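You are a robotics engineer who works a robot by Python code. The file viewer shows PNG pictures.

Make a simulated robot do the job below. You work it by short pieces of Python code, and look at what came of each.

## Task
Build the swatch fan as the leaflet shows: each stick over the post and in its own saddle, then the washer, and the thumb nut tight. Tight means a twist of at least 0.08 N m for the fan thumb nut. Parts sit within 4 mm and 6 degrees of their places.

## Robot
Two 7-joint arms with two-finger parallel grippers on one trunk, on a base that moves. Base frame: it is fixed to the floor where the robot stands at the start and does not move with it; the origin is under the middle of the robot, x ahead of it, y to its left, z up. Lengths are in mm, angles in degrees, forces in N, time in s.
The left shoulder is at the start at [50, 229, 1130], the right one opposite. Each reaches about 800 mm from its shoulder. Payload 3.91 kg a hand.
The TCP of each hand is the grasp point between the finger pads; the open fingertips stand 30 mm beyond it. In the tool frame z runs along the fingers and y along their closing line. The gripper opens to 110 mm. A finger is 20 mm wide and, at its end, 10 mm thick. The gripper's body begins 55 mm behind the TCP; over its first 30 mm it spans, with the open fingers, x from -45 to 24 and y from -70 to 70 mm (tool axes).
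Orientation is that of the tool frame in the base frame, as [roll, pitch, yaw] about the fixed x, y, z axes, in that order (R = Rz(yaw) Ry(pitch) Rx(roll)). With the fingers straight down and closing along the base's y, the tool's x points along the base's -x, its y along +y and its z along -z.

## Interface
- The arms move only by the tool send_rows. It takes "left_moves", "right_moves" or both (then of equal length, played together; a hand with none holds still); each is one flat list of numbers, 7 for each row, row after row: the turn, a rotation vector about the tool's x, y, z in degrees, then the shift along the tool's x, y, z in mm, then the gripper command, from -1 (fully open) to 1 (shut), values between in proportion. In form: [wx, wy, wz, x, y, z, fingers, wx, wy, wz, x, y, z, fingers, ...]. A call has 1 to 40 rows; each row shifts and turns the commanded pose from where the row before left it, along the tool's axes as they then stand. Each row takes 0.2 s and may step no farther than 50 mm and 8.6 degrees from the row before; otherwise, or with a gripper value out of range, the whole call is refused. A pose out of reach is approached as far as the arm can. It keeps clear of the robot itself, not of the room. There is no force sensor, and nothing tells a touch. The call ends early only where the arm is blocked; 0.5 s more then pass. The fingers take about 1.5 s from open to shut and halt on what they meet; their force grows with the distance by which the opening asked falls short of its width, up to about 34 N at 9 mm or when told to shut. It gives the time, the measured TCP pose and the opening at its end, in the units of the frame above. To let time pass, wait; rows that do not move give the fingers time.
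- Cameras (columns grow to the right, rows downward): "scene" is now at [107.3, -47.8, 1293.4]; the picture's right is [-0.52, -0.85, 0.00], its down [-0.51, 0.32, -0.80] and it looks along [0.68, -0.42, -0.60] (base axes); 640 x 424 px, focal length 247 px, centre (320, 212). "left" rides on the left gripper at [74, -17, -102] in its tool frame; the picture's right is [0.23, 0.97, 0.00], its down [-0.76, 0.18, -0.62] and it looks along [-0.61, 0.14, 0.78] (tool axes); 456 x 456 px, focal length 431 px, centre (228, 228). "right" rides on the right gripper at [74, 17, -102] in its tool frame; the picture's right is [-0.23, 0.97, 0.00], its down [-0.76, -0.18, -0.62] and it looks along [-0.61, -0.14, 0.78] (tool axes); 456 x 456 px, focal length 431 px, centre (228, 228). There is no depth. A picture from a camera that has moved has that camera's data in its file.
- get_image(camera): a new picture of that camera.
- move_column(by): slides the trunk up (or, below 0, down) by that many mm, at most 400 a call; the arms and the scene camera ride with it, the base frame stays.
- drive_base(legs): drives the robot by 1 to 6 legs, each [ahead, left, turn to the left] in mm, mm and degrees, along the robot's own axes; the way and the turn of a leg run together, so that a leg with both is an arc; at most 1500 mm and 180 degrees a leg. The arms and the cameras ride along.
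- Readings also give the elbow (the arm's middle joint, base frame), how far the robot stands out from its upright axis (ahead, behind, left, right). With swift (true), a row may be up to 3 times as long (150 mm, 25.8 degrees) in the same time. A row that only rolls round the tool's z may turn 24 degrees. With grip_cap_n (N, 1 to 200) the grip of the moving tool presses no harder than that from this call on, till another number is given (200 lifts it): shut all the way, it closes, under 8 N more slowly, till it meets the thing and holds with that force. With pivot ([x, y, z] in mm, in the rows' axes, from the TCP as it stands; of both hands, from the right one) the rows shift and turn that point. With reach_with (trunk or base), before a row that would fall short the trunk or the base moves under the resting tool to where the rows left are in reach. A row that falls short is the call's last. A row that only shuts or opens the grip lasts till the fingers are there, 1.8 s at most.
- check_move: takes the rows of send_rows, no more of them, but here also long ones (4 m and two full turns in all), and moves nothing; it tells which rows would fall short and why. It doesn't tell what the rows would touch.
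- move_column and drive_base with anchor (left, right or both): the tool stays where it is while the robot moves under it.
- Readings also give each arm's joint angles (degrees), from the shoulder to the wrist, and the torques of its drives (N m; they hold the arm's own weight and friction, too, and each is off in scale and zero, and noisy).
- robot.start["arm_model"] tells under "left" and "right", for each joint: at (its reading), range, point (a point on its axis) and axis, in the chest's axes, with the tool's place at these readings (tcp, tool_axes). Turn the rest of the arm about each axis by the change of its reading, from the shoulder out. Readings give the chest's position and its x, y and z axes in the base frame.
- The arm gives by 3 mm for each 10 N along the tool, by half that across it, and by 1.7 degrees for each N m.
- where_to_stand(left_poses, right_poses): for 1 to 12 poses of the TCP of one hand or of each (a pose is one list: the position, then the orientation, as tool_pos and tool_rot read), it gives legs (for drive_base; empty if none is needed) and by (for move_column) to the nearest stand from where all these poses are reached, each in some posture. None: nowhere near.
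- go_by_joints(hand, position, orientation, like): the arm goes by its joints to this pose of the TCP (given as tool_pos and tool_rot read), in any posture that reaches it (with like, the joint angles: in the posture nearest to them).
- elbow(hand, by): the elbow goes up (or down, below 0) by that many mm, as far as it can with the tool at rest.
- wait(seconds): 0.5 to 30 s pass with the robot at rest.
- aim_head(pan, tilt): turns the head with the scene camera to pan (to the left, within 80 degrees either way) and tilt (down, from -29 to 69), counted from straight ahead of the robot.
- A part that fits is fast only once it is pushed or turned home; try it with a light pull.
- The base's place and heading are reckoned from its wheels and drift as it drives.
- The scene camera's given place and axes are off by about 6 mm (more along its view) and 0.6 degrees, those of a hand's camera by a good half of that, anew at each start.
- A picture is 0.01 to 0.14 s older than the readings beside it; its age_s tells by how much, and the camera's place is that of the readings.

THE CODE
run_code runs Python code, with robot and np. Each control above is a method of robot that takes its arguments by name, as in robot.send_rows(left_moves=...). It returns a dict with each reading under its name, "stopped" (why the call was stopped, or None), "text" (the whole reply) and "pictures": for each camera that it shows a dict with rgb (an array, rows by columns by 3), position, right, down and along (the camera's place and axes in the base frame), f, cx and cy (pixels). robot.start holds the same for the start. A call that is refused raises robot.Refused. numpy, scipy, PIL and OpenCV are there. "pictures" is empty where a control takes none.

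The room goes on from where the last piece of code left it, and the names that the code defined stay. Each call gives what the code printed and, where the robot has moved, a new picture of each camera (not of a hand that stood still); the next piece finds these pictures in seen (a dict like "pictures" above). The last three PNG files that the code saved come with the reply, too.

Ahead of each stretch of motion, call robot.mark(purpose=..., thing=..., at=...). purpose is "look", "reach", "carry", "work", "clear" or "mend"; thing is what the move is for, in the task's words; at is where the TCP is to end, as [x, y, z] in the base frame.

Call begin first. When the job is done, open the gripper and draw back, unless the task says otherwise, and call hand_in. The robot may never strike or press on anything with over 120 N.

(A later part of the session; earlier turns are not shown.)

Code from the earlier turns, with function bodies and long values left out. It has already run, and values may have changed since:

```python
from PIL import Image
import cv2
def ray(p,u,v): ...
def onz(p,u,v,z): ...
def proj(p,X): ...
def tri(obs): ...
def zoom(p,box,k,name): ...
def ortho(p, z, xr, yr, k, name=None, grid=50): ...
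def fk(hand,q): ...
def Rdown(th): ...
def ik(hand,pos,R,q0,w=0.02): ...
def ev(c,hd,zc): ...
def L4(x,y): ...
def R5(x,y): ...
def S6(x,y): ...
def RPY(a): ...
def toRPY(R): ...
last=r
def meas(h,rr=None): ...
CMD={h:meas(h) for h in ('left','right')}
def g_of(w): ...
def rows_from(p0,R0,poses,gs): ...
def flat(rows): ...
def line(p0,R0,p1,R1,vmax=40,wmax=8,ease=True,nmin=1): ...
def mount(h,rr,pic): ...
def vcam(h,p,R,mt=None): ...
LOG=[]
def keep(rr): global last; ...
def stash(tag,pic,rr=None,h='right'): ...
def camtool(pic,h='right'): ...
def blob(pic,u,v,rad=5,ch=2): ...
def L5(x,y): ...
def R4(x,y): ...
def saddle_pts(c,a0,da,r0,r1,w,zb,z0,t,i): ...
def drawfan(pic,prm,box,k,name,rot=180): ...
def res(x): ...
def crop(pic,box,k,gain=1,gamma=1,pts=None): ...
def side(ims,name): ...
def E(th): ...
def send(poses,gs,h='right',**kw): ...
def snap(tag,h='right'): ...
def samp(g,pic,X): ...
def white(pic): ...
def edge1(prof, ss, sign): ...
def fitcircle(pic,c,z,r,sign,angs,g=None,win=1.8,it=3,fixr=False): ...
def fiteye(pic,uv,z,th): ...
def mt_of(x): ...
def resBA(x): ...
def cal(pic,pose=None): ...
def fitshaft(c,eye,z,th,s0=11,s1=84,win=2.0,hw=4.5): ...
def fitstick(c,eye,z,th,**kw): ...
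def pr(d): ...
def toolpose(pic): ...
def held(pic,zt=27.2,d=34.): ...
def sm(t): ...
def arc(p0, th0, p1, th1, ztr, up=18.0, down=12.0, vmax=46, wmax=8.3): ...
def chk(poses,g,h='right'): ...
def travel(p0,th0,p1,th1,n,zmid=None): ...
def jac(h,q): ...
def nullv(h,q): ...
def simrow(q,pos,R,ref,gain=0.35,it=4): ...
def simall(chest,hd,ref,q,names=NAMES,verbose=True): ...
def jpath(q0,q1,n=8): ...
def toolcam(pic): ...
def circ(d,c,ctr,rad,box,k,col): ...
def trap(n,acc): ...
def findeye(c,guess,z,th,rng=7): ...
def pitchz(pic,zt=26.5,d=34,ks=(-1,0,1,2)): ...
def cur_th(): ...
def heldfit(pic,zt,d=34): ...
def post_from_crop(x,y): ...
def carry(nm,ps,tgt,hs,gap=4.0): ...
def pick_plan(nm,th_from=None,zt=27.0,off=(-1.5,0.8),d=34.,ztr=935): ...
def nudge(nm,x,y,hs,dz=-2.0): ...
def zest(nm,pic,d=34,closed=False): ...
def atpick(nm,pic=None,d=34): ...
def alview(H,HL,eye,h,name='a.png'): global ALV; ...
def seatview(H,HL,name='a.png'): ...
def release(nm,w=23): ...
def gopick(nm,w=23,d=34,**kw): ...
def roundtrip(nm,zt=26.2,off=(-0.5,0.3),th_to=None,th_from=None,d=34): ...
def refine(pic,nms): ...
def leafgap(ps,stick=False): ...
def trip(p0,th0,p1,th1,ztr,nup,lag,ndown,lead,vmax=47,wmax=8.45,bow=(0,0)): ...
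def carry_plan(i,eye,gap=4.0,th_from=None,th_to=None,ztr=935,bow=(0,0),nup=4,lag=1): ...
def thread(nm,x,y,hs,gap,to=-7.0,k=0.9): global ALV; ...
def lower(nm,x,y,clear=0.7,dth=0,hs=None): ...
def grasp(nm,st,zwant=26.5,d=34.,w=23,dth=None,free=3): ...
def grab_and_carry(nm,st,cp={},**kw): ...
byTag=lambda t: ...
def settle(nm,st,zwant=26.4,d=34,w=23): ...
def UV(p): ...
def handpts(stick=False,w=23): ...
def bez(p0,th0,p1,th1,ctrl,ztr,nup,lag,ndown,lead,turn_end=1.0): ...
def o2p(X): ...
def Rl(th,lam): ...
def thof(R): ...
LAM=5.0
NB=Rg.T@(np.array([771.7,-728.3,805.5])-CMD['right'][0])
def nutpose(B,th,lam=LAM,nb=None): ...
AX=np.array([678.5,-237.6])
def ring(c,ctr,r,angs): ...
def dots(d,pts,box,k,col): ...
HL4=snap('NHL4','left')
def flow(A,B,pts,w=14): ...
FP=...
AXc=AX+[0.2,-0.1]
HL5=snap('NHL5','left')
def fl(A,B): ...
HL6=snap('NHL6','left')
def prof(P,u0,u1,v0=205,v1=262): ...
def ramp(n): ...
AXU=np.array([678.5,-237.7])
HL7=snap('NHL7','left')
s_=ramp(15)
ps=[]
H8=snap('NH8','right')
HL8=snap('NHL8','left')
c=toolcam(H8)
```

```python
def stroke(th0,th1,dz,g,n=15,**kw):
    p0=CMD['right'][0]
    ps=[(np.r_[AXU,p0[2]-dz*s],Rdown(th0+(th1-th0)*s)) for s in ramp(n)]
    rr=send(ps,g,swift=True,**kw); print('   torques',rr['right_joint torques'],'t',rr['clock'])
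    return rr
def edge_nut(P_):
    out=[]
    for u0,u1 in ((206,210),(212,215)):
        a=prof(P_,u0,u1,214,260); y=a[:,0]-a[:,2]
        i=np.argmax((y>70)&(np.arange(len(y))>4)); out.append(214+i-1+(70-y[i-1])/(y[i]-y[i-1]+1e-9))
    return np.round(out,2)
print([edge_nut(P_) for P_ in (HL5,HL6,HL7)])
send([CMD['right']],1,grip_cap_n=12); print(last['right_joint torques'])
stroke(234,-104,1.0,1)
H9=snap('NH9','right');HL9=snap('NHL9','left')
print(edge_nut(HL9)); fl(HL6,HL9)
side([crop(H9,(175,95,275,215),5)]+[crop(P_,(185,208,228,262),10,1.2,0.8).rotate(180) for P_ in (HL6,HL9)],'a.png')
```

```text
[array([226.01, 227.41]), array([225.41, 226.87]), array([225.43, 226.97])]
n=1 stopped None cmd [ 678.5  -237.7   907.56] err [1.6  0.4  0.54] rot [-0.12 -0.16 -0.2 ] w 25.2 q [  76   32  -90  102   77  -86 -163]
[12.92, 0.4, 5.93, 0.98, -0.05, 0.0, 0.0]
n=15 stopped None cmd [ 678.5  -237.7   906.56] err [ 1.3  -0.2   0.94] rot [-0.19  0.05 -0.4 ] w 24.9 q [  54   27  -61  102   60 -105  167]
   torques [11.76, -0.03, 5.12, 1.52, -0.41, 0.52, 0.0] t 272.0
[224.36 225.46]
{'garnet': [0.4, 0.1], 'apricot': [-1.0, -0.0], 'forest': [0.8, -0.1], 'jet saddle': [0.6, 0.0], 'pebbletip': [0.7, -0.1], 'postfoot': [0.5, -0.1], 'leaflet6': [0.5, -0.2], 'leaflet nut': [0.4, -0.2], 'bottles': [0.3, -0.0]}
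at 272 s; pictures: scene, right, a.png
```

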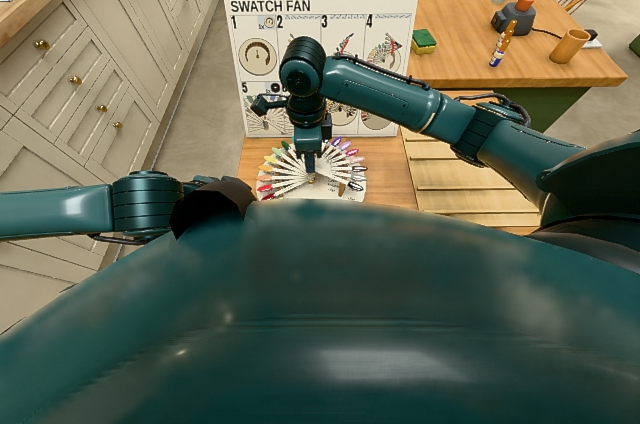

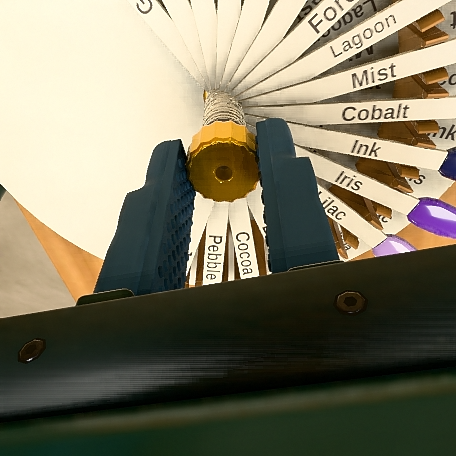

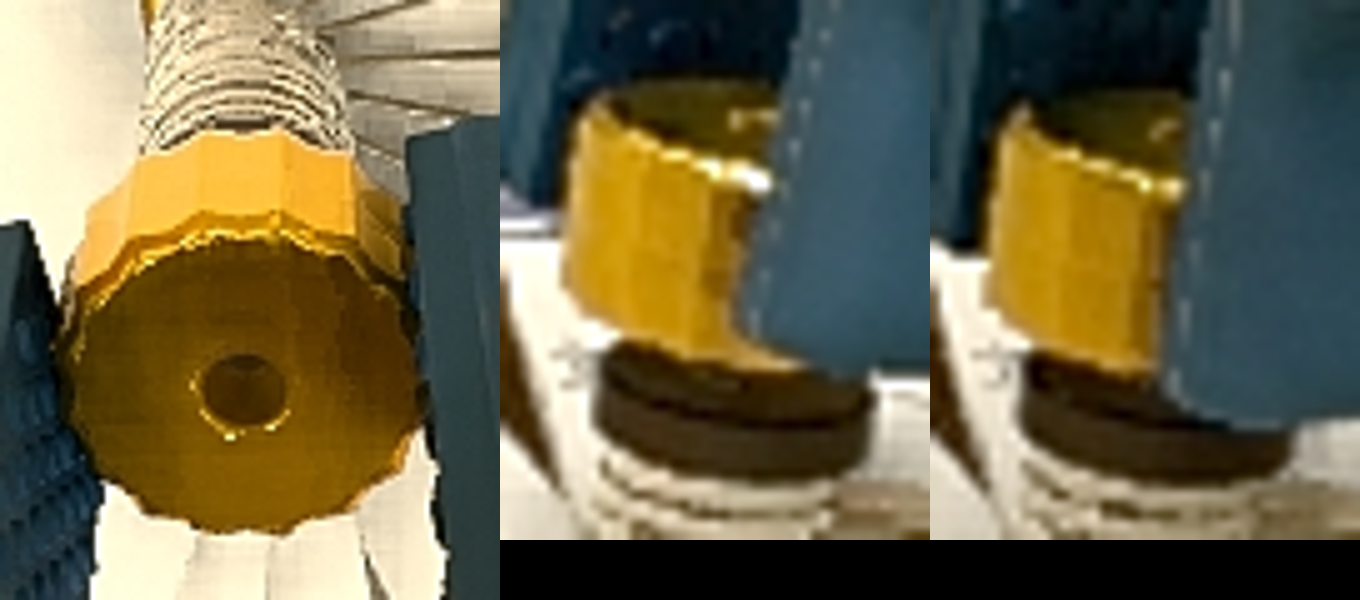

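```python
NL=[HL9]
def regrip(th0,th1,cap,n=15):
    p0=CMD['right'][0]
    ps=[CMD['right']]+[(p0,Rdown(th0+(th1-th0)*s)) for s in ramp(n)]
    send(ps,g_of(33),swift=True)
    send([CMD['right']],1,grip_cap_n=cap)
for i in range(2):
    robot.mark(purpose='work',thing='thumb nut',at=[678.5,-237.7,round(CMD['right'][0][2]-0.75,1)])
    regrip(-104,234,12)
    stroke(234,-104,0.75,1)
    NL.append(snap('NL%d'%len(NL),'left')); print(edge_nut(NL[-1])); fl(HL6,NL[-1])
side([crop(P_,(185,208,228,262),10,1.2,0.8).rotate(180) for P_ in NL],'a.png')
```

```text
n=16 stopped None cmd [ 678.5  -237.7   906.56] err [ 1.3  -0.2  -0.66] rot [ 0.14  0.02 -0.1 ] w 32.7 q [  78   32  -92  102   79  -84 -163]
n=1 stopped None cmd [ 678.5  -237.7   906.56] err [ 0.9   0.2  -0.46] rot [ 0.14  0.02 -0.1 ] w 25.0 q [  78   32  -92  102   79  -84 -163]
n=15 stopped None cmd [ 678.5  -237.7   905.81] err [0.1  0.6  0.59] rot [ 0.19 -0.05 -0.8 ] w 25.0 q [  54   27  -62  102   60 -104  168]
   torques [12.48, 1.43, 5.15, 2.39, -0.24, -0.54, -0.06] t 280.4
[223.34 224.47]
{'garnet': [-0.8, 0.1], 'apricot': [-1.3, -0.1], 'forest': [-0.1, 0.0], 'jet saddle': [-0.3, -0.1], 'pebbletip': [-0.2, -0.1], 'postfoot': [-0.5, -0.4], 'leaflet6': [-0.2, 0.1], 'leaflet nut': [-0.2, -0.0], 'bottles': [0.0, -0.0]}
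n=16 stopped None cmd [ 678.5  -237.7   905.81] err [ 0.3  -1.5  -0.71] rot [0.2 0.1 0. ] w 32.8 q [  79   32  -93  102   79  -84 -163]
n=1 stopped None cmd [ 678.5  -237.7   905.81] err [ 0.1  -1.3  -0.61] rot [ 0.26  0.18 -0.2 ] w 25.3 q [  79   32  -93  102   79  -84 -163]
n=15 stopped None cmd [ 678.5  -237.7   905.06] err [ 0.6  -0.7  -2.26] rot [-0.12 -0.07 -0.5 ] w 25.3 q [  54   27  -62  102   60 -104  167]
   torques [10.88, 0.53, 4.68, 2.04, -0.25, -0.13, -0.02] t 288.7
[222.33 223.3 ]
{'garnet': [-0.1, -0.1], 'apricot': [-0.4, -0.1], 'forest': [0.1, -0.0], 'jet saddle': [-0.0, -0.1], 'pebbletip': [0.1, -0.1], 'postfoot': [0.2, -0.2], 'leaflet6': [0.1, -0.0], 'leaflet nut': [0.0, -0.0], 'bottles': [0.1, 0.0]}
at 289 s; pictures: scene, a.png
```

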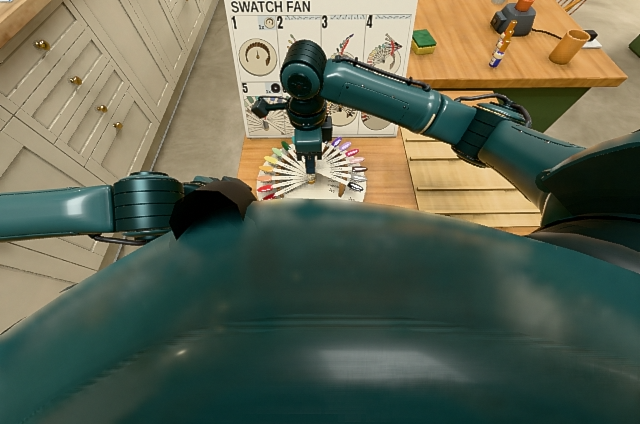

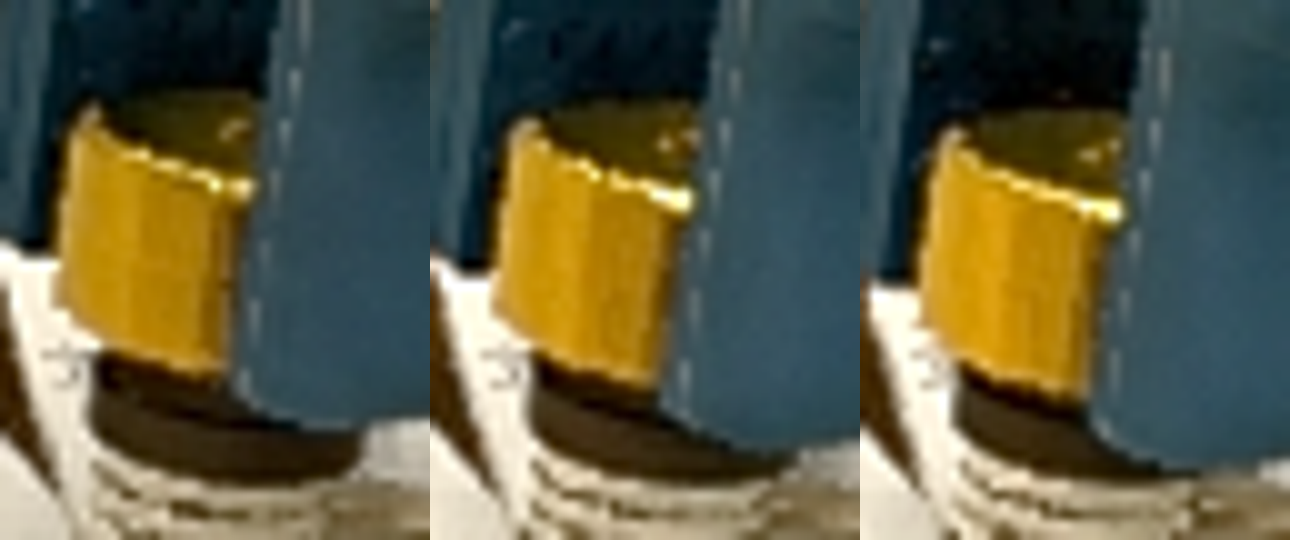

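```python
for i in range(2):
    robot.mark(purpose='work',thing='thumb nut',at=[678.5,-237.7,round(CMD['right'][0][2]-0.75,1)])
    regrip(-104,234,12 if i==0 else 9)
    stroke(234,-104,0.75,1)
    NL.append(snap('NL%d'%len(NL),'left')); e=edge_nut(NL[-1]); print(e); fl(HL6,NL[-1])
    if abs(flow(HL6,NL[-1],[FP['garnet']])[0,0])>2.5 or e[0]>edge_nut(NL[-2])[0]-0.6: break
side([crop(P_,(185,208,228,262),10,1.2,0.8).rotate(180) for P_ in NL[-3:]],'a.png')
```

```text
n=16 stopped None cmd [ 678.5  -237.7   905.06] err [ 0.7  -0.5  -2.46] rot [-0.22  0.04 -0.1 ] w 33.7 q [  78   32  -92  102   78  -84 -163]
n=1 stopped None cmd [ 678.5  -237.7   905.06] err [ 0.4  -0.4  -2.36] rot [-0.22  0.04 -0.1 ] w 25.1 q [  78   32  -92  102   78  -84 -163]
n=15 stopped None cmd [ 678.5  -237.7   904.31] err [ 0.5  -0.3  -2.01] rot [0.22 0.05 0.1 ] w 25.2 q [  54   27  -62  102   60 -104  167]
   torques [11.8, 0.7, 5.42, 2.67, -0.13, 0.21, 0.16] t 297.1
[222.55 223.34]
{'garnet': [0.2, 0.1], 'apricot': [1.4, -0.0], 'forest': [-0.5, 0.2], 'jet saddle': [-0.3, -0.1], 'pebbletip': [-0.1, -0.1], 'postfoot': [0.1, -0.1], 'leaflet6': [0.1, 0.1], 'leaflet nut': [0.1, 0.1], 'bottles': [0.0, 0.1]}
at 297 s; pictures: scene, a.png
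```

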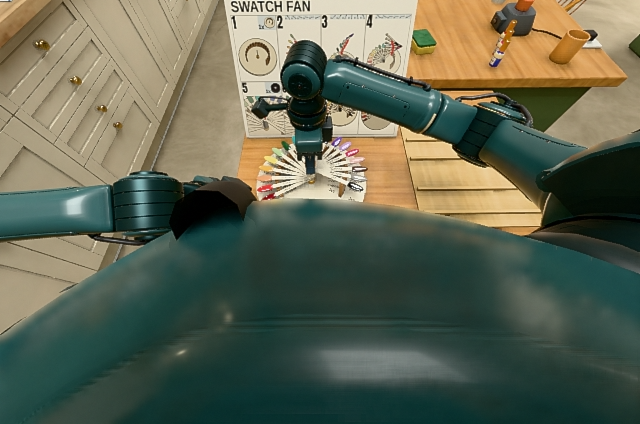

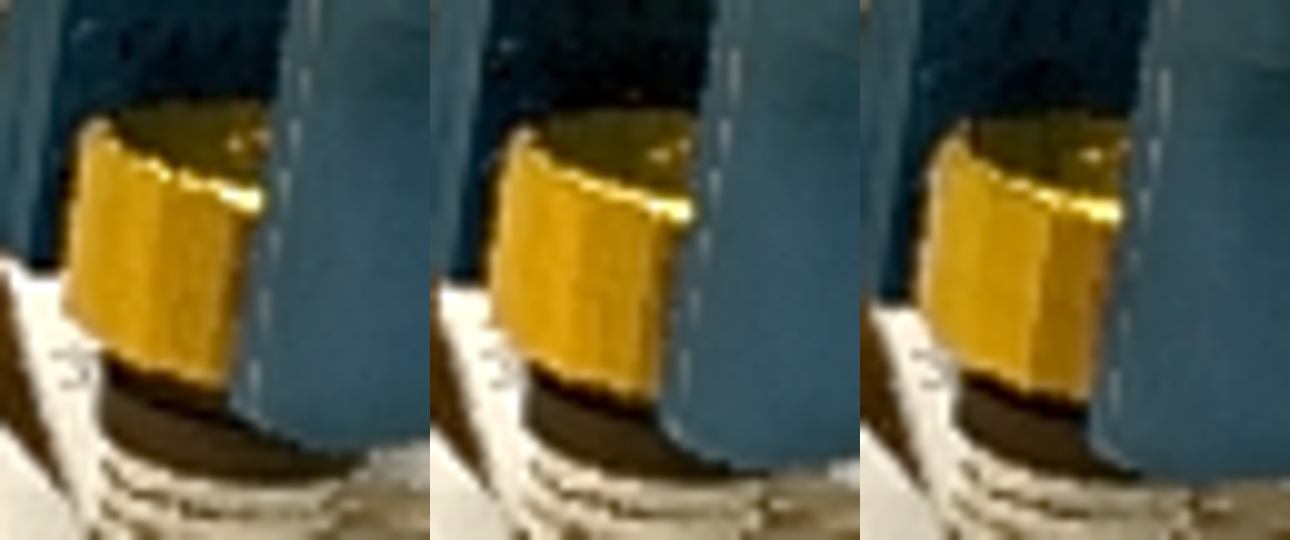

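```python
T=[]
for i in range(4):
    rr=keep(robot.wait(seconds=0.5)); T.append(rr['right_joint torques'][6])
print(T,np.mean(T))
base7=[l['right_joint torques'][6] for l in LOG[-45:-5] if 'right_joint torques' in l]
print(np.round(base7,2),np.mean(base7),np.std(base7))
H10=snap('NH10','right')
side([crop(H9,(175,95,275,215),6),crop(H10,(175,95,275,215),6)],'a.png')
side([crop(NL[-1],(170,195,235,265),12,1.4,0.6).rotate(180), crop(NL[-1],(270,255,330,355),8).rotate(180)],'b.png')
```

```text
[0.06, 0.06, 0.05, 0.03] 0.049999999999999996
[-0.04 -0.02 -0.01 -0.01 -0.03 -0.11 -0.04 -0.11 -0.1  -0.04 -0.04  0.   -0.13  0.03 -0.1  -0.05 -0.1  -0.03 -0.05  0.01 -0.07 -0.04  0.   -0.07 -0.05  0.
  0.03 -0.03 -0.09 -0.07  0.    0.   -0.07 -0.05 -0.06 -0.07 -0.04 -0.02 -0.04 -0.06] -0.04425 0.03852839861712397
at 299 s; pictures: scene, a.png, b.png
```

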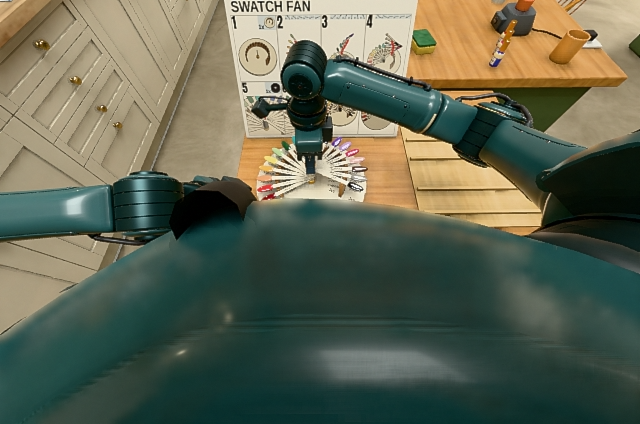

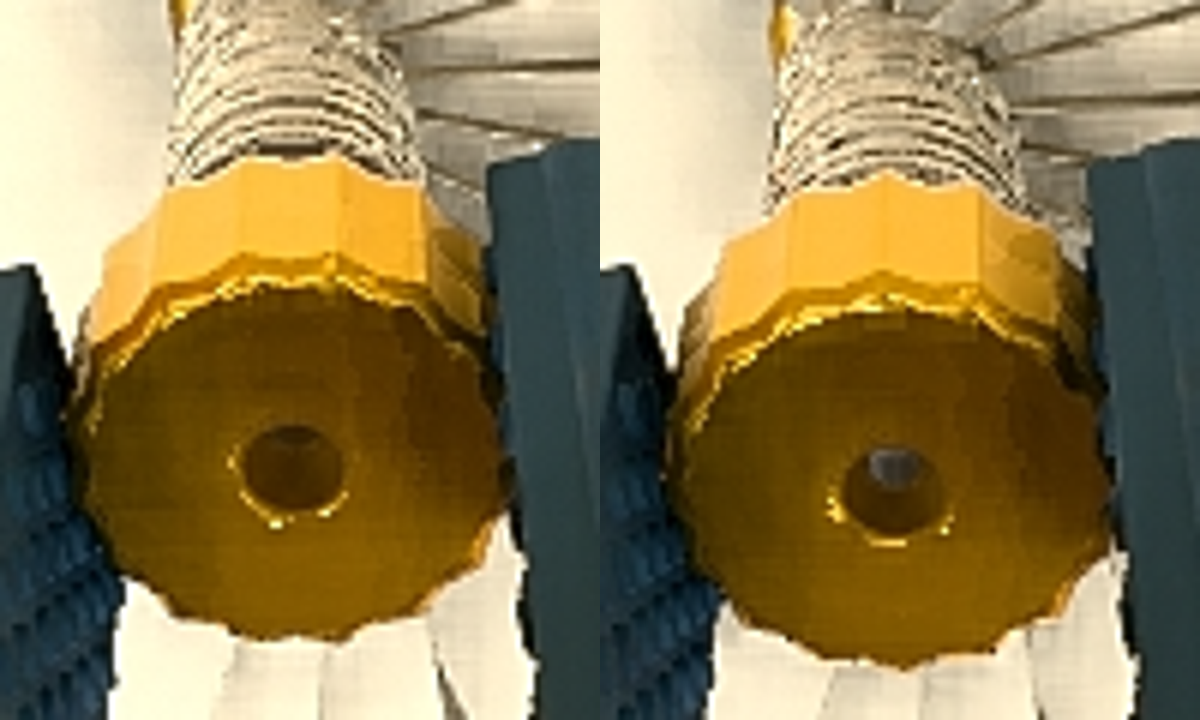

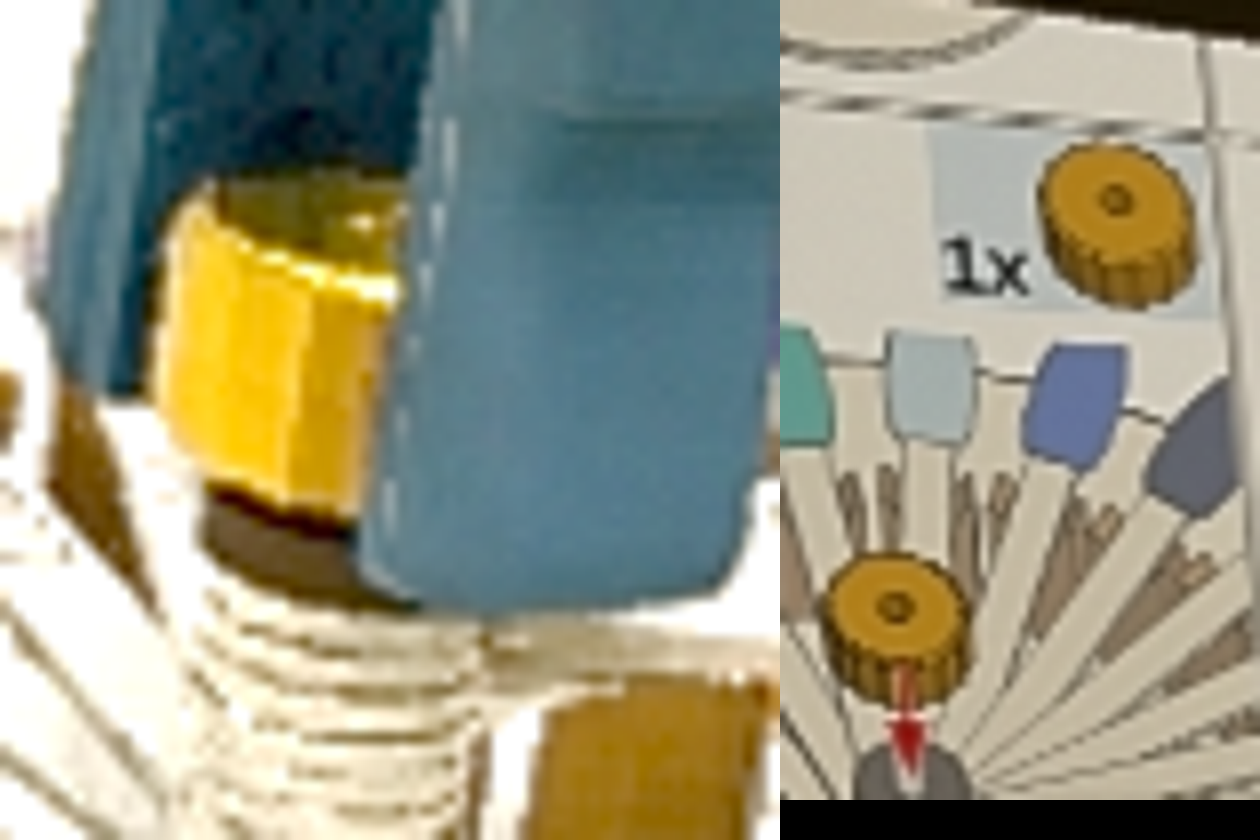

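```python
robot.mark(purpose='work',thing='thumb nut',at=[678.5,-237.7,905.5])
p0=CMD['right'][0]
ps=[CMD['right']]+[(p0+[0,0,1.5*s],Rdown(-104+60*s)) for s in ramp(4)]
send(ps,g_of(33),swift=True); print(last['right_joint torques'])
A=snap('T0L','left')
send([CMD['right']],1,grip_cap_n=20); print(last['right_joint torques'])
B=snap('T1L','left');BR=snap('T1R','right')
side([crop(P_,(172,200,232,262),11,1.3,0.7).rotate(180) for P_ in (A,B)],'a.png')
```

```text
n=5 stopped None cmd [ 678.5  -237.7   905.81] err [ 1.5  -0.6  -2.21] rot [ 0.07  0.07 -0.1 ] w 32.9 q [ 60  29 -70 102  65 -99 110]
[12.01, 0.51, 5.54, 1.68, -0.1, 0.03, 0.01]
n=1 stopped None cmd [ 678.5  -237.7   905.81] err [ 1.3  -1.   -2.21] rot [-0.14 -0.   -0.5 ] w 24.7 q [ 60  30 -70 102  65 -99 110]
[12.77, 0.47, 5.39, 2.23, -0.03, 0.05, -0.04]
at 302 s; pictures: scene, right, a.png
```

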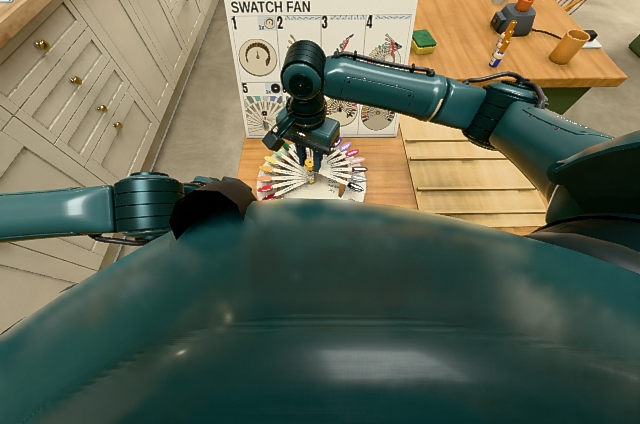

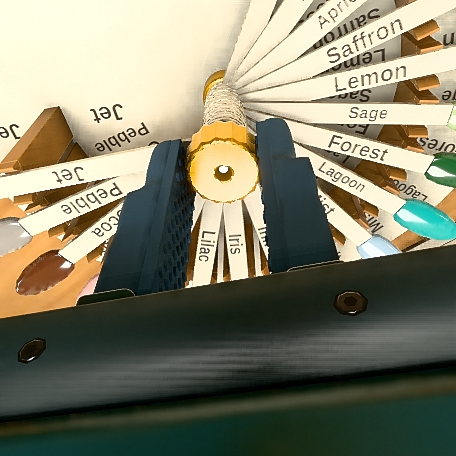

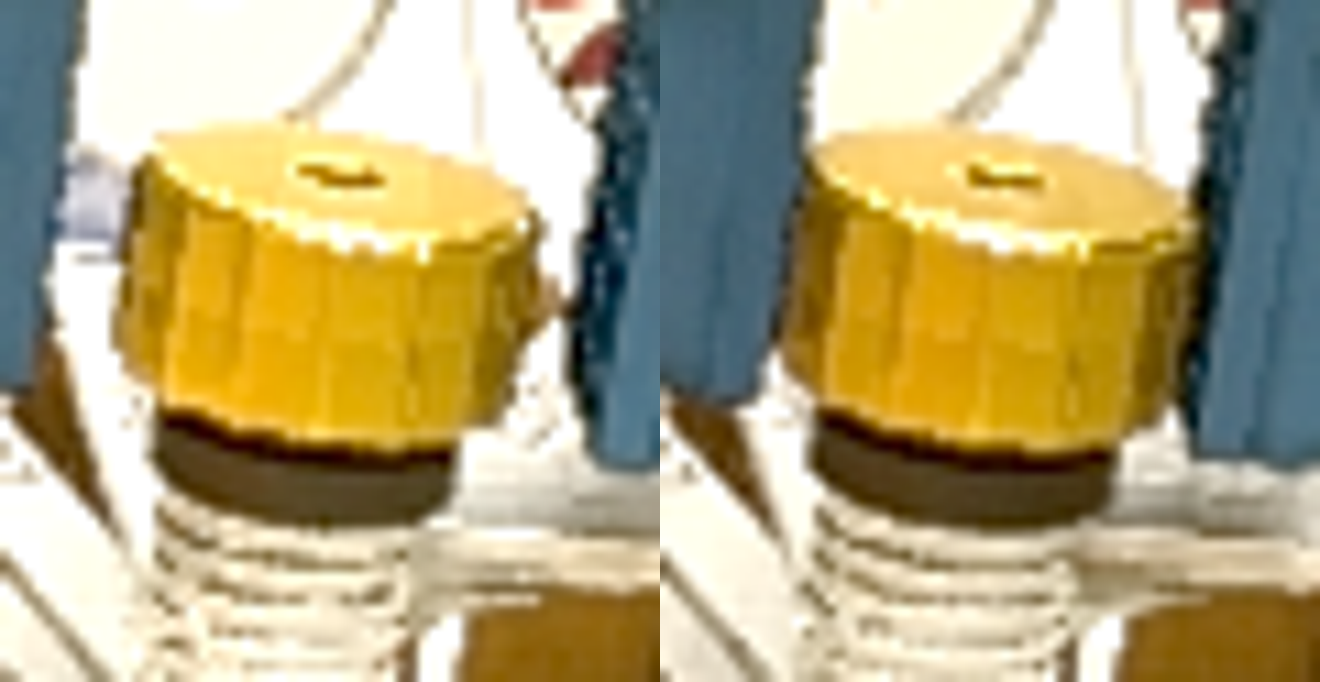

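```python
p0=CMD['right'][0]
ps=[(p0,Rdown(-44-10*s)) for s in (0.33,0.67,1)]
send(ps,1); T=[last['right_joint torques'][6]]
C=snap('T2L','left');CR=snap('T2R','right')
for i in range(2):
    rr=keep(robot.wait(seconds=0.5)); T.append(rr['right_joint torques'][6])
print(T); fl(B,C)
side([crop(P_,(172,200,232,262),11,1.0,1.0).rotate(180) for P_ in (B,C)],'a.png')
side([crop(P_,(175,95,275,215),6,1.0,2.0) for P_ in (BR,CR)],'b.png')
```

```text
n=3 stopped None cmd [ 678.5  -237.7   905.81] err [ 1.2  -1.   -2.11] rot [-0.12  0.16  0.2 ] w 24.9 q [  59   29  -68  102   64 -100  119]
[0.13, 0.11, 0.07]
{'garnet': [-0.0, -0.0], 'apricot': [0.6, -0.1], 'forest': [-0.1, 0.0], 'jet saddle': [-0.1, -0.0], 'pebbletip': [-0.1, 0.0], 'postfoot': [-0.1, 0.0], 'leaflet6': [-0.2, 0.1], 'leaflet nut': [-0.1, 0.1], 'bottles': [-0.0, 0.0]}
at 304 s; pictures: scene, right, a.png, b.png
```

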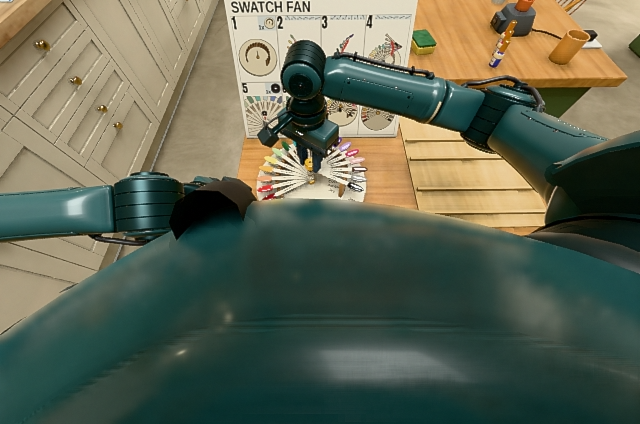

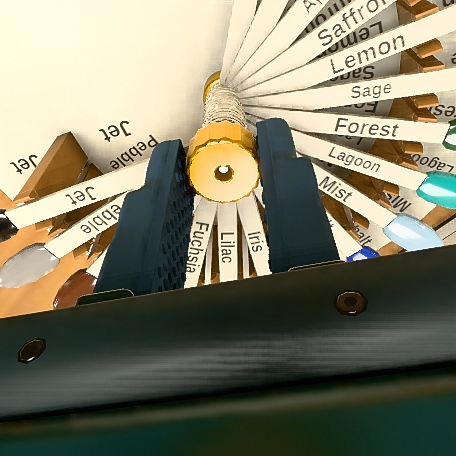

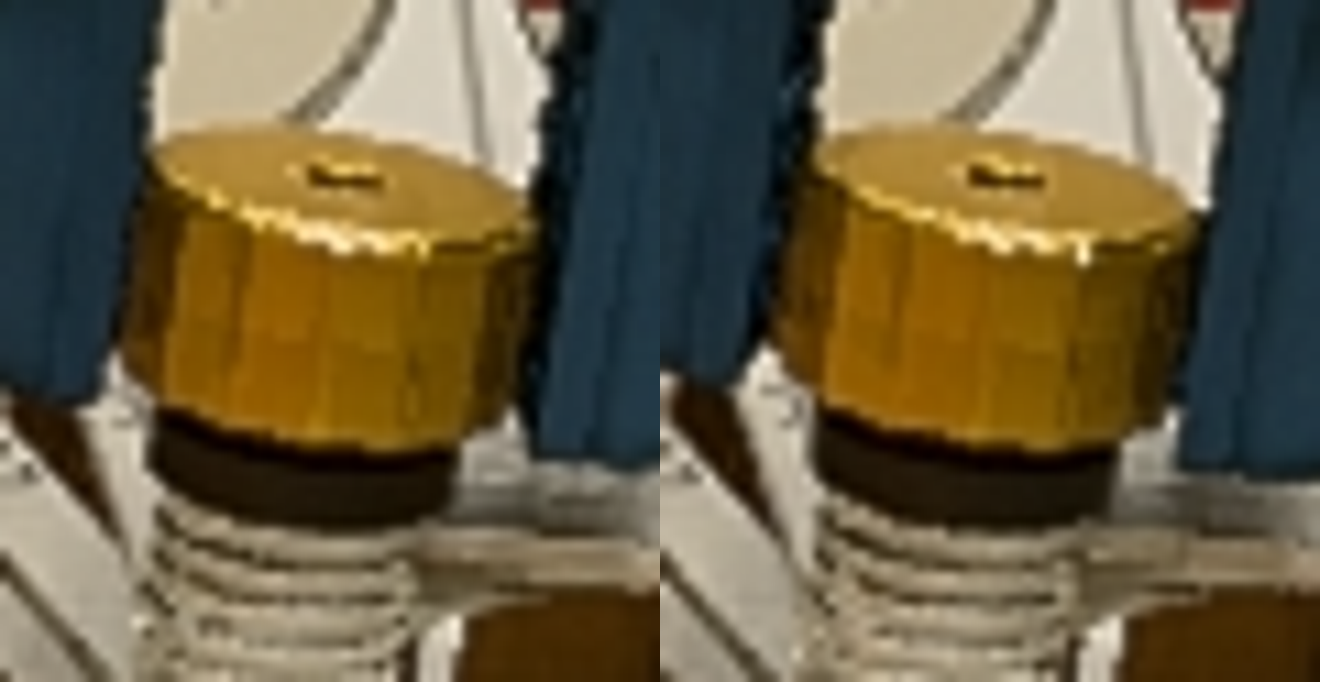

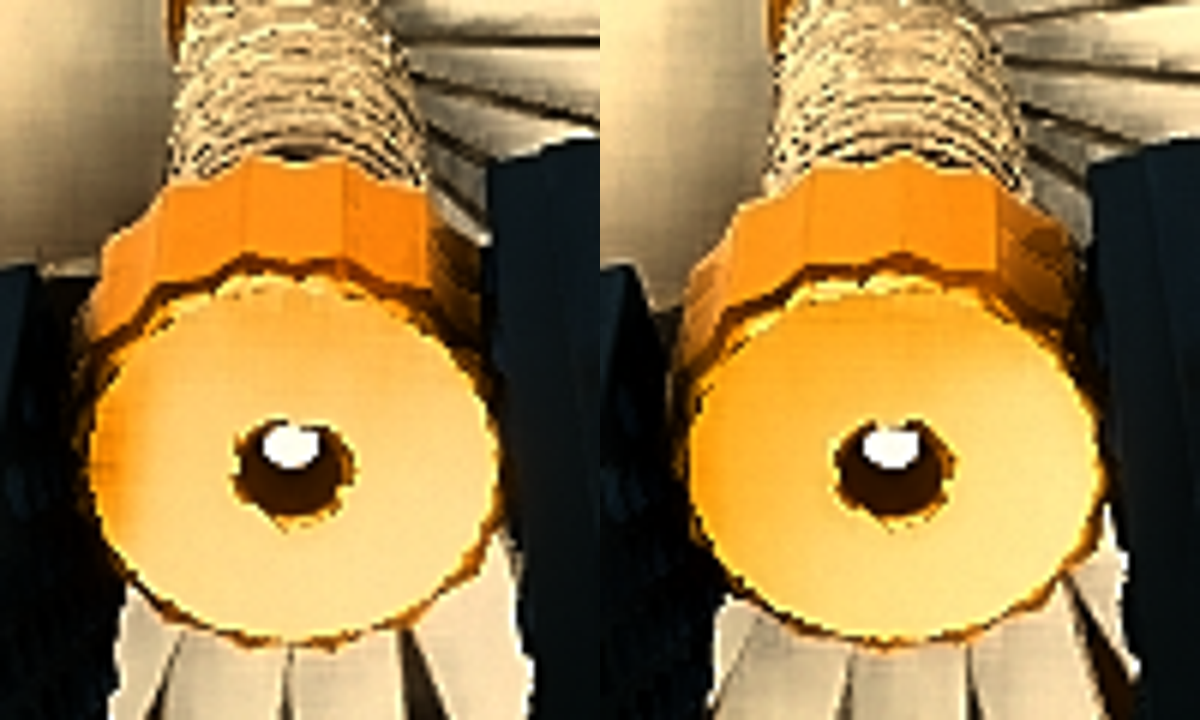

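```python
W6=byTag('WHL6')
# height along the post axis from the side camera, with a pixel offset so that the tip reads 884.4
def zaxis(pic,v,r=0):
    d=pic['position'][:2]-AX;d=d/np.linalg.norm(d)
    zs=np.arange(810,900,0.05);uv=proj(pic,np.c_[np.tile(AX+r*d,(len(zs),1)),zs]);return np.interp(v,uv[:,1],zs)
side([crop(P_,(185,140,240,262),7,1.0,1.0).rotate(180) for P_ in (byTag('WHL1'),W6,C)],'a.png')
a=cv2.cvtColor(C['rgb'],cv2.COLOR_RGB2GRAY).astype(np.float32)
d=C['position'][:2]-AX;d/=np.linalg.norm(d)
zs=np.arange(815,892,0.25)
e=np.array([d[1],-d[0]])
pr=np.mean([cv2.remap(a,*[np.float32(x)[None] for x in (proj(C,np.c_[np.tile(AX+7.5*d+k*e,(len(zs),1)),zs])+[3,0]).T],cv2.INTER_CUBIC)[0] for k in (-1,0,1)],0)
m=(zs>828)&(zs<866);y=pr[m]-pr[m].mean()
per=np.arange(2.2,2.8,0.005);amp=[abs((y*np.exp(2j*np.pi*zs[m]/p_)).sum()) for p_ in per];print('stick pitch in the stack',per[np.argmax(amp)])
```

```text
stick pitch in the stack 2.3349999999999973
at 304 s; pictures: a.png
```

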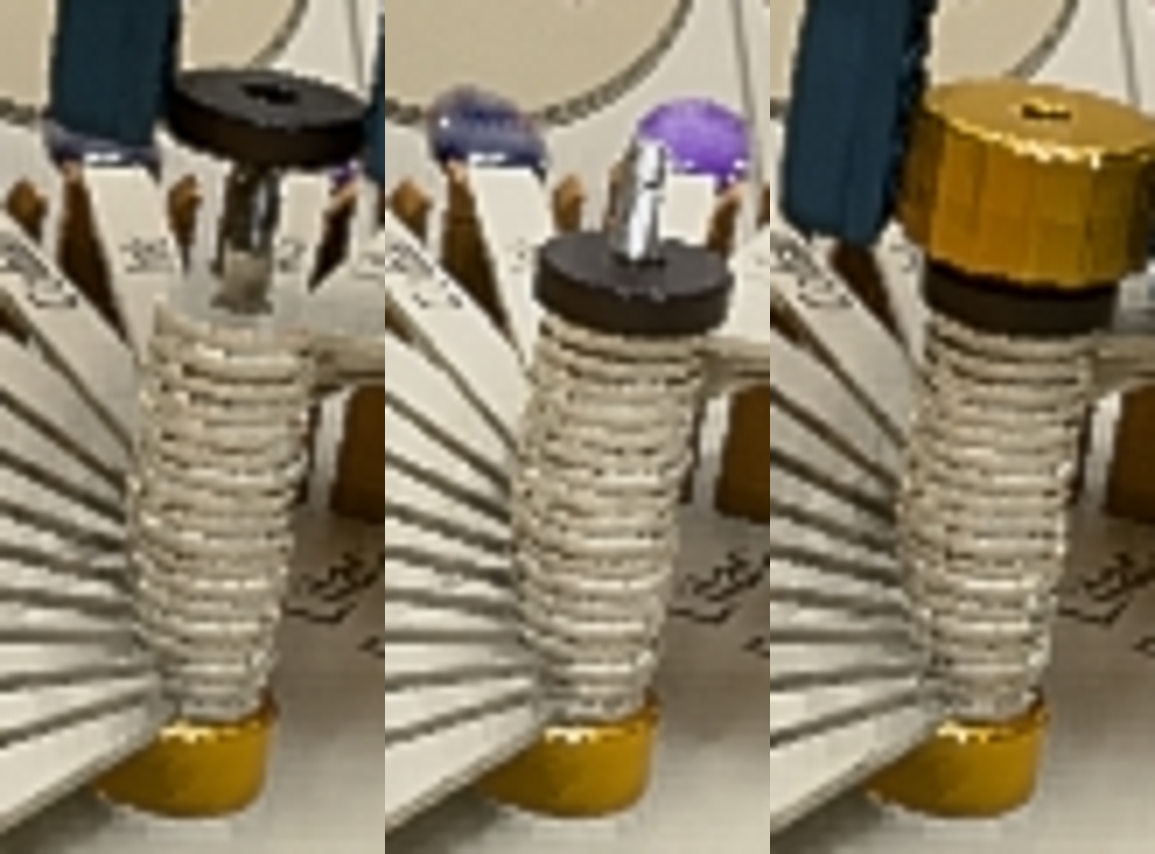

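```python
p0=CMD['right'][0]
pe=np.array([625.,-290.,1040.])
robot.mark(purpose='clear',thing='thumb nut',at=list(pe))
R0=CMD['right'][1]
pts=[p0+[0,0,10],p0+[0,0,32],p0+[-6,-6,62],p0+[-20,-20,92],p0+[-38,-38,118],pe+[4,4,-4],pe]
ps=[(p,R0) for p in pts]
print(leafgap(ps),chk(ps,-1))
send([CMD['right']]+ps,[g_of(36),g_of(40),g_of(55),g_of(80),-1,-1,-1,-1],grip_cap_n=200)
FR=snap('FR','right');FL=snap('FL','left')
Image.fromarray(FL['rgb']).rotate(180).resize((1140,1140),Image.BICUBIC).save('a.png')
Image.fromarray(FR['rgb']).resize((1140,1140),Image.BICUBIC).save('b.png')
fl(byTag('WHL1'),FL)
```

```text
[141 151 168 190 212 224 229] every row is in reach
n=8 stopped None cmd [ 625. -290. 1040.] err [-0.9 -1.7  0.3] rot [-0.1 -0.2 -0.2] w 109.7 q [  84   44  -74  120   92 -102  129]
{'garnet': [-1.1, -0.1], 'apricot': [-1.3, -0.1], 'forest': [-0.3, -0.0], 'jet saddle': [-0.4, -0.5], 'pebbletip': [-0.6, -0.3], 'postfoot': [-0.6, -0.2], 'leaflet6': [-0.1, -0.2], 'leaflet nut': [-0.1, -0.2], 'bottles': [0.0, -0.1]}
at 306 s; pictures: scene, right, a.png, b.png
```

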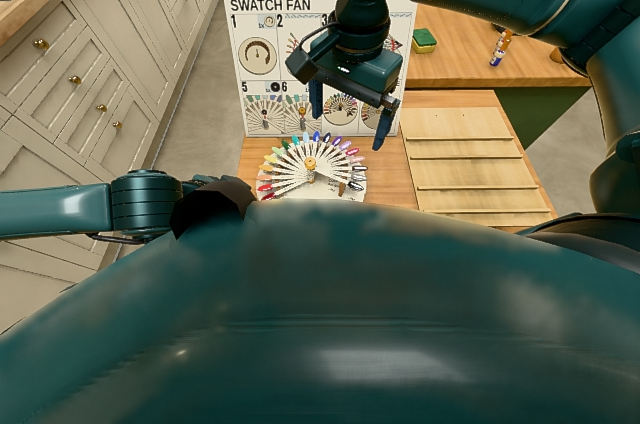

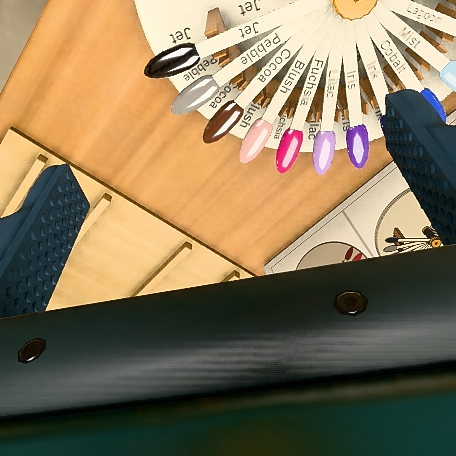

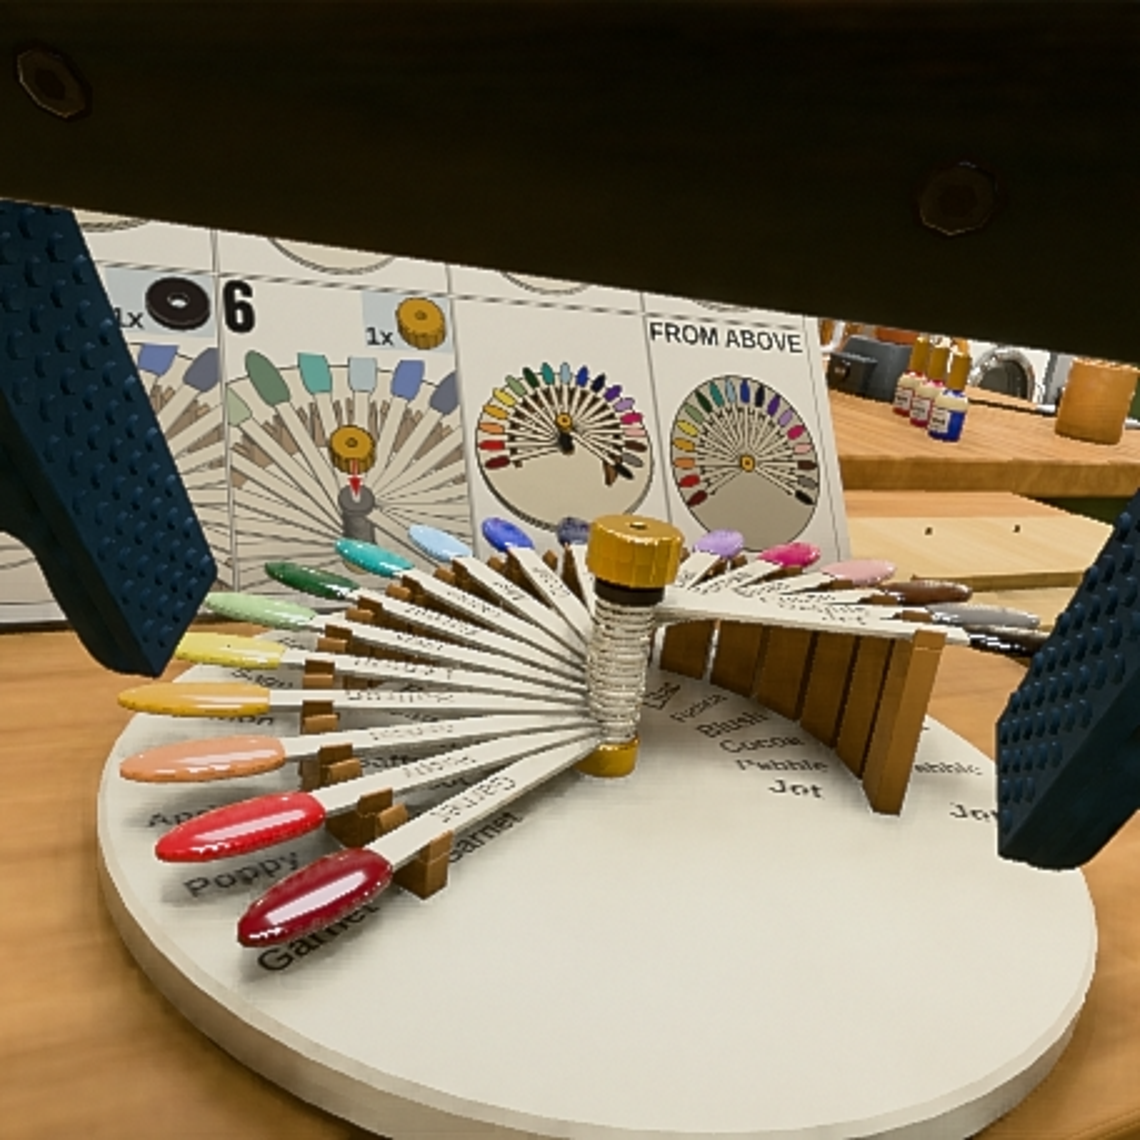

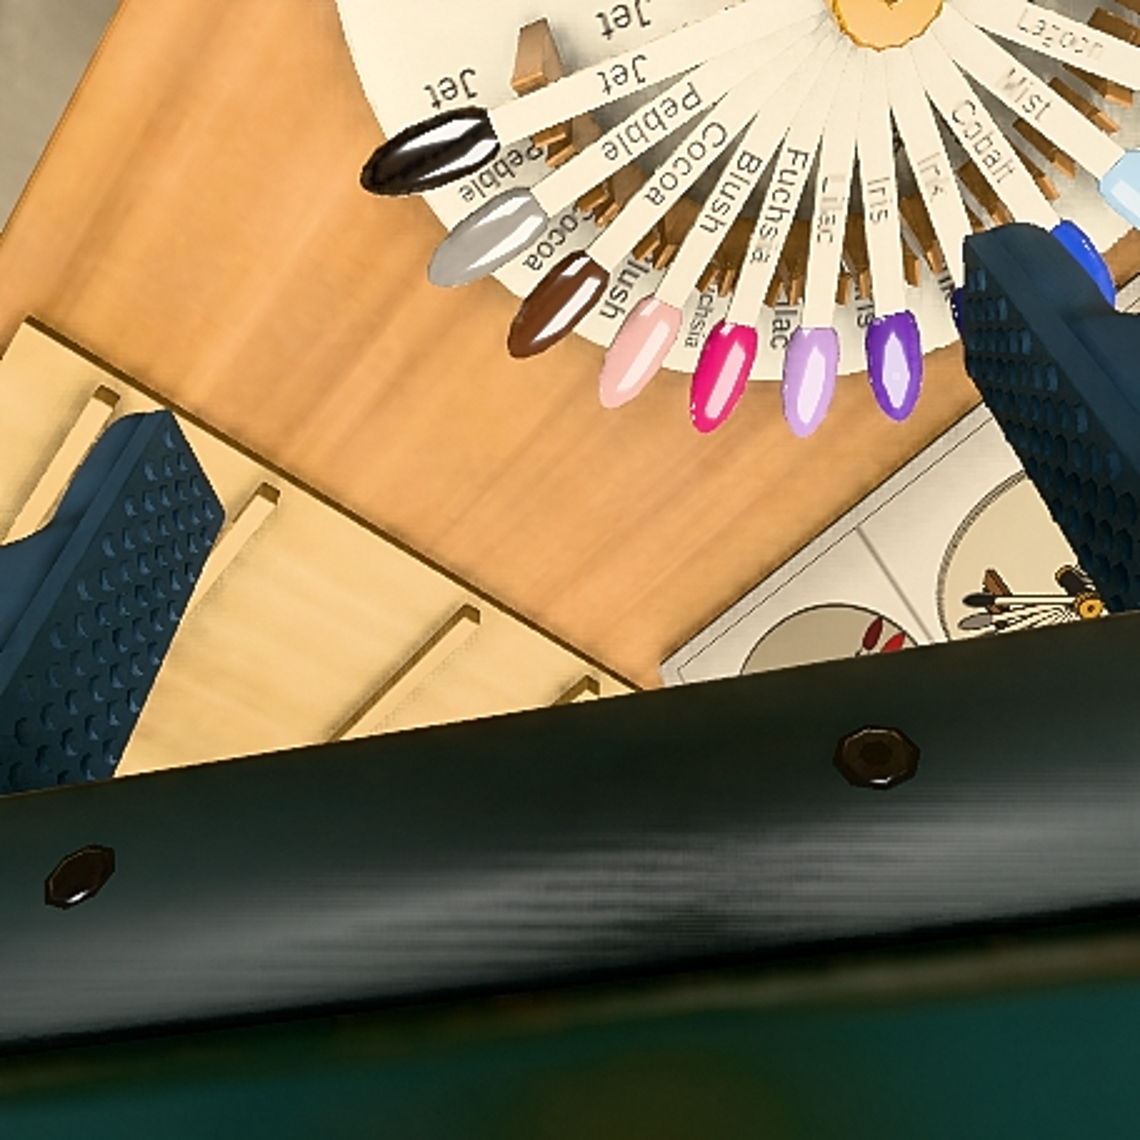

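```python
pl,Rlft=CMD['left']; print(pl)
pe=pl+[-5,70,45]
ps=line(pl,Rlft,pe,Rlft,vmax=28)
t=chk(ps,-1,'left'); print(t)
if 'every row' in t:
    robot.mark(purpose='clear',thing='swatch fan',at=list(np.round(pe,1)))
    send(ps,-1,h='left')
    FL2=snap('FL2','left')
    Image.fromarray(FL2['rgb']).rotate(180).resize((1140,1140),Image.BICUBIC).save('a.png')
S=robot.get_image(camera='scene')['pictures']['scene']
crop(S,(230,100,390,215),7).save('b.png')
```

```text
[ 576.63 -106.9   926.82]
every row is in reach
n=4 stopped None cmd [571.63 -36.9  971.82] err [ 0.37 -1.9  -0.52] rot [ 0.1  -0.14  0.21] w 110.2 q [  86   58 -101  144 -124   55 -141]
at 307 s; pictures: scene, left, a.png, b.png
```

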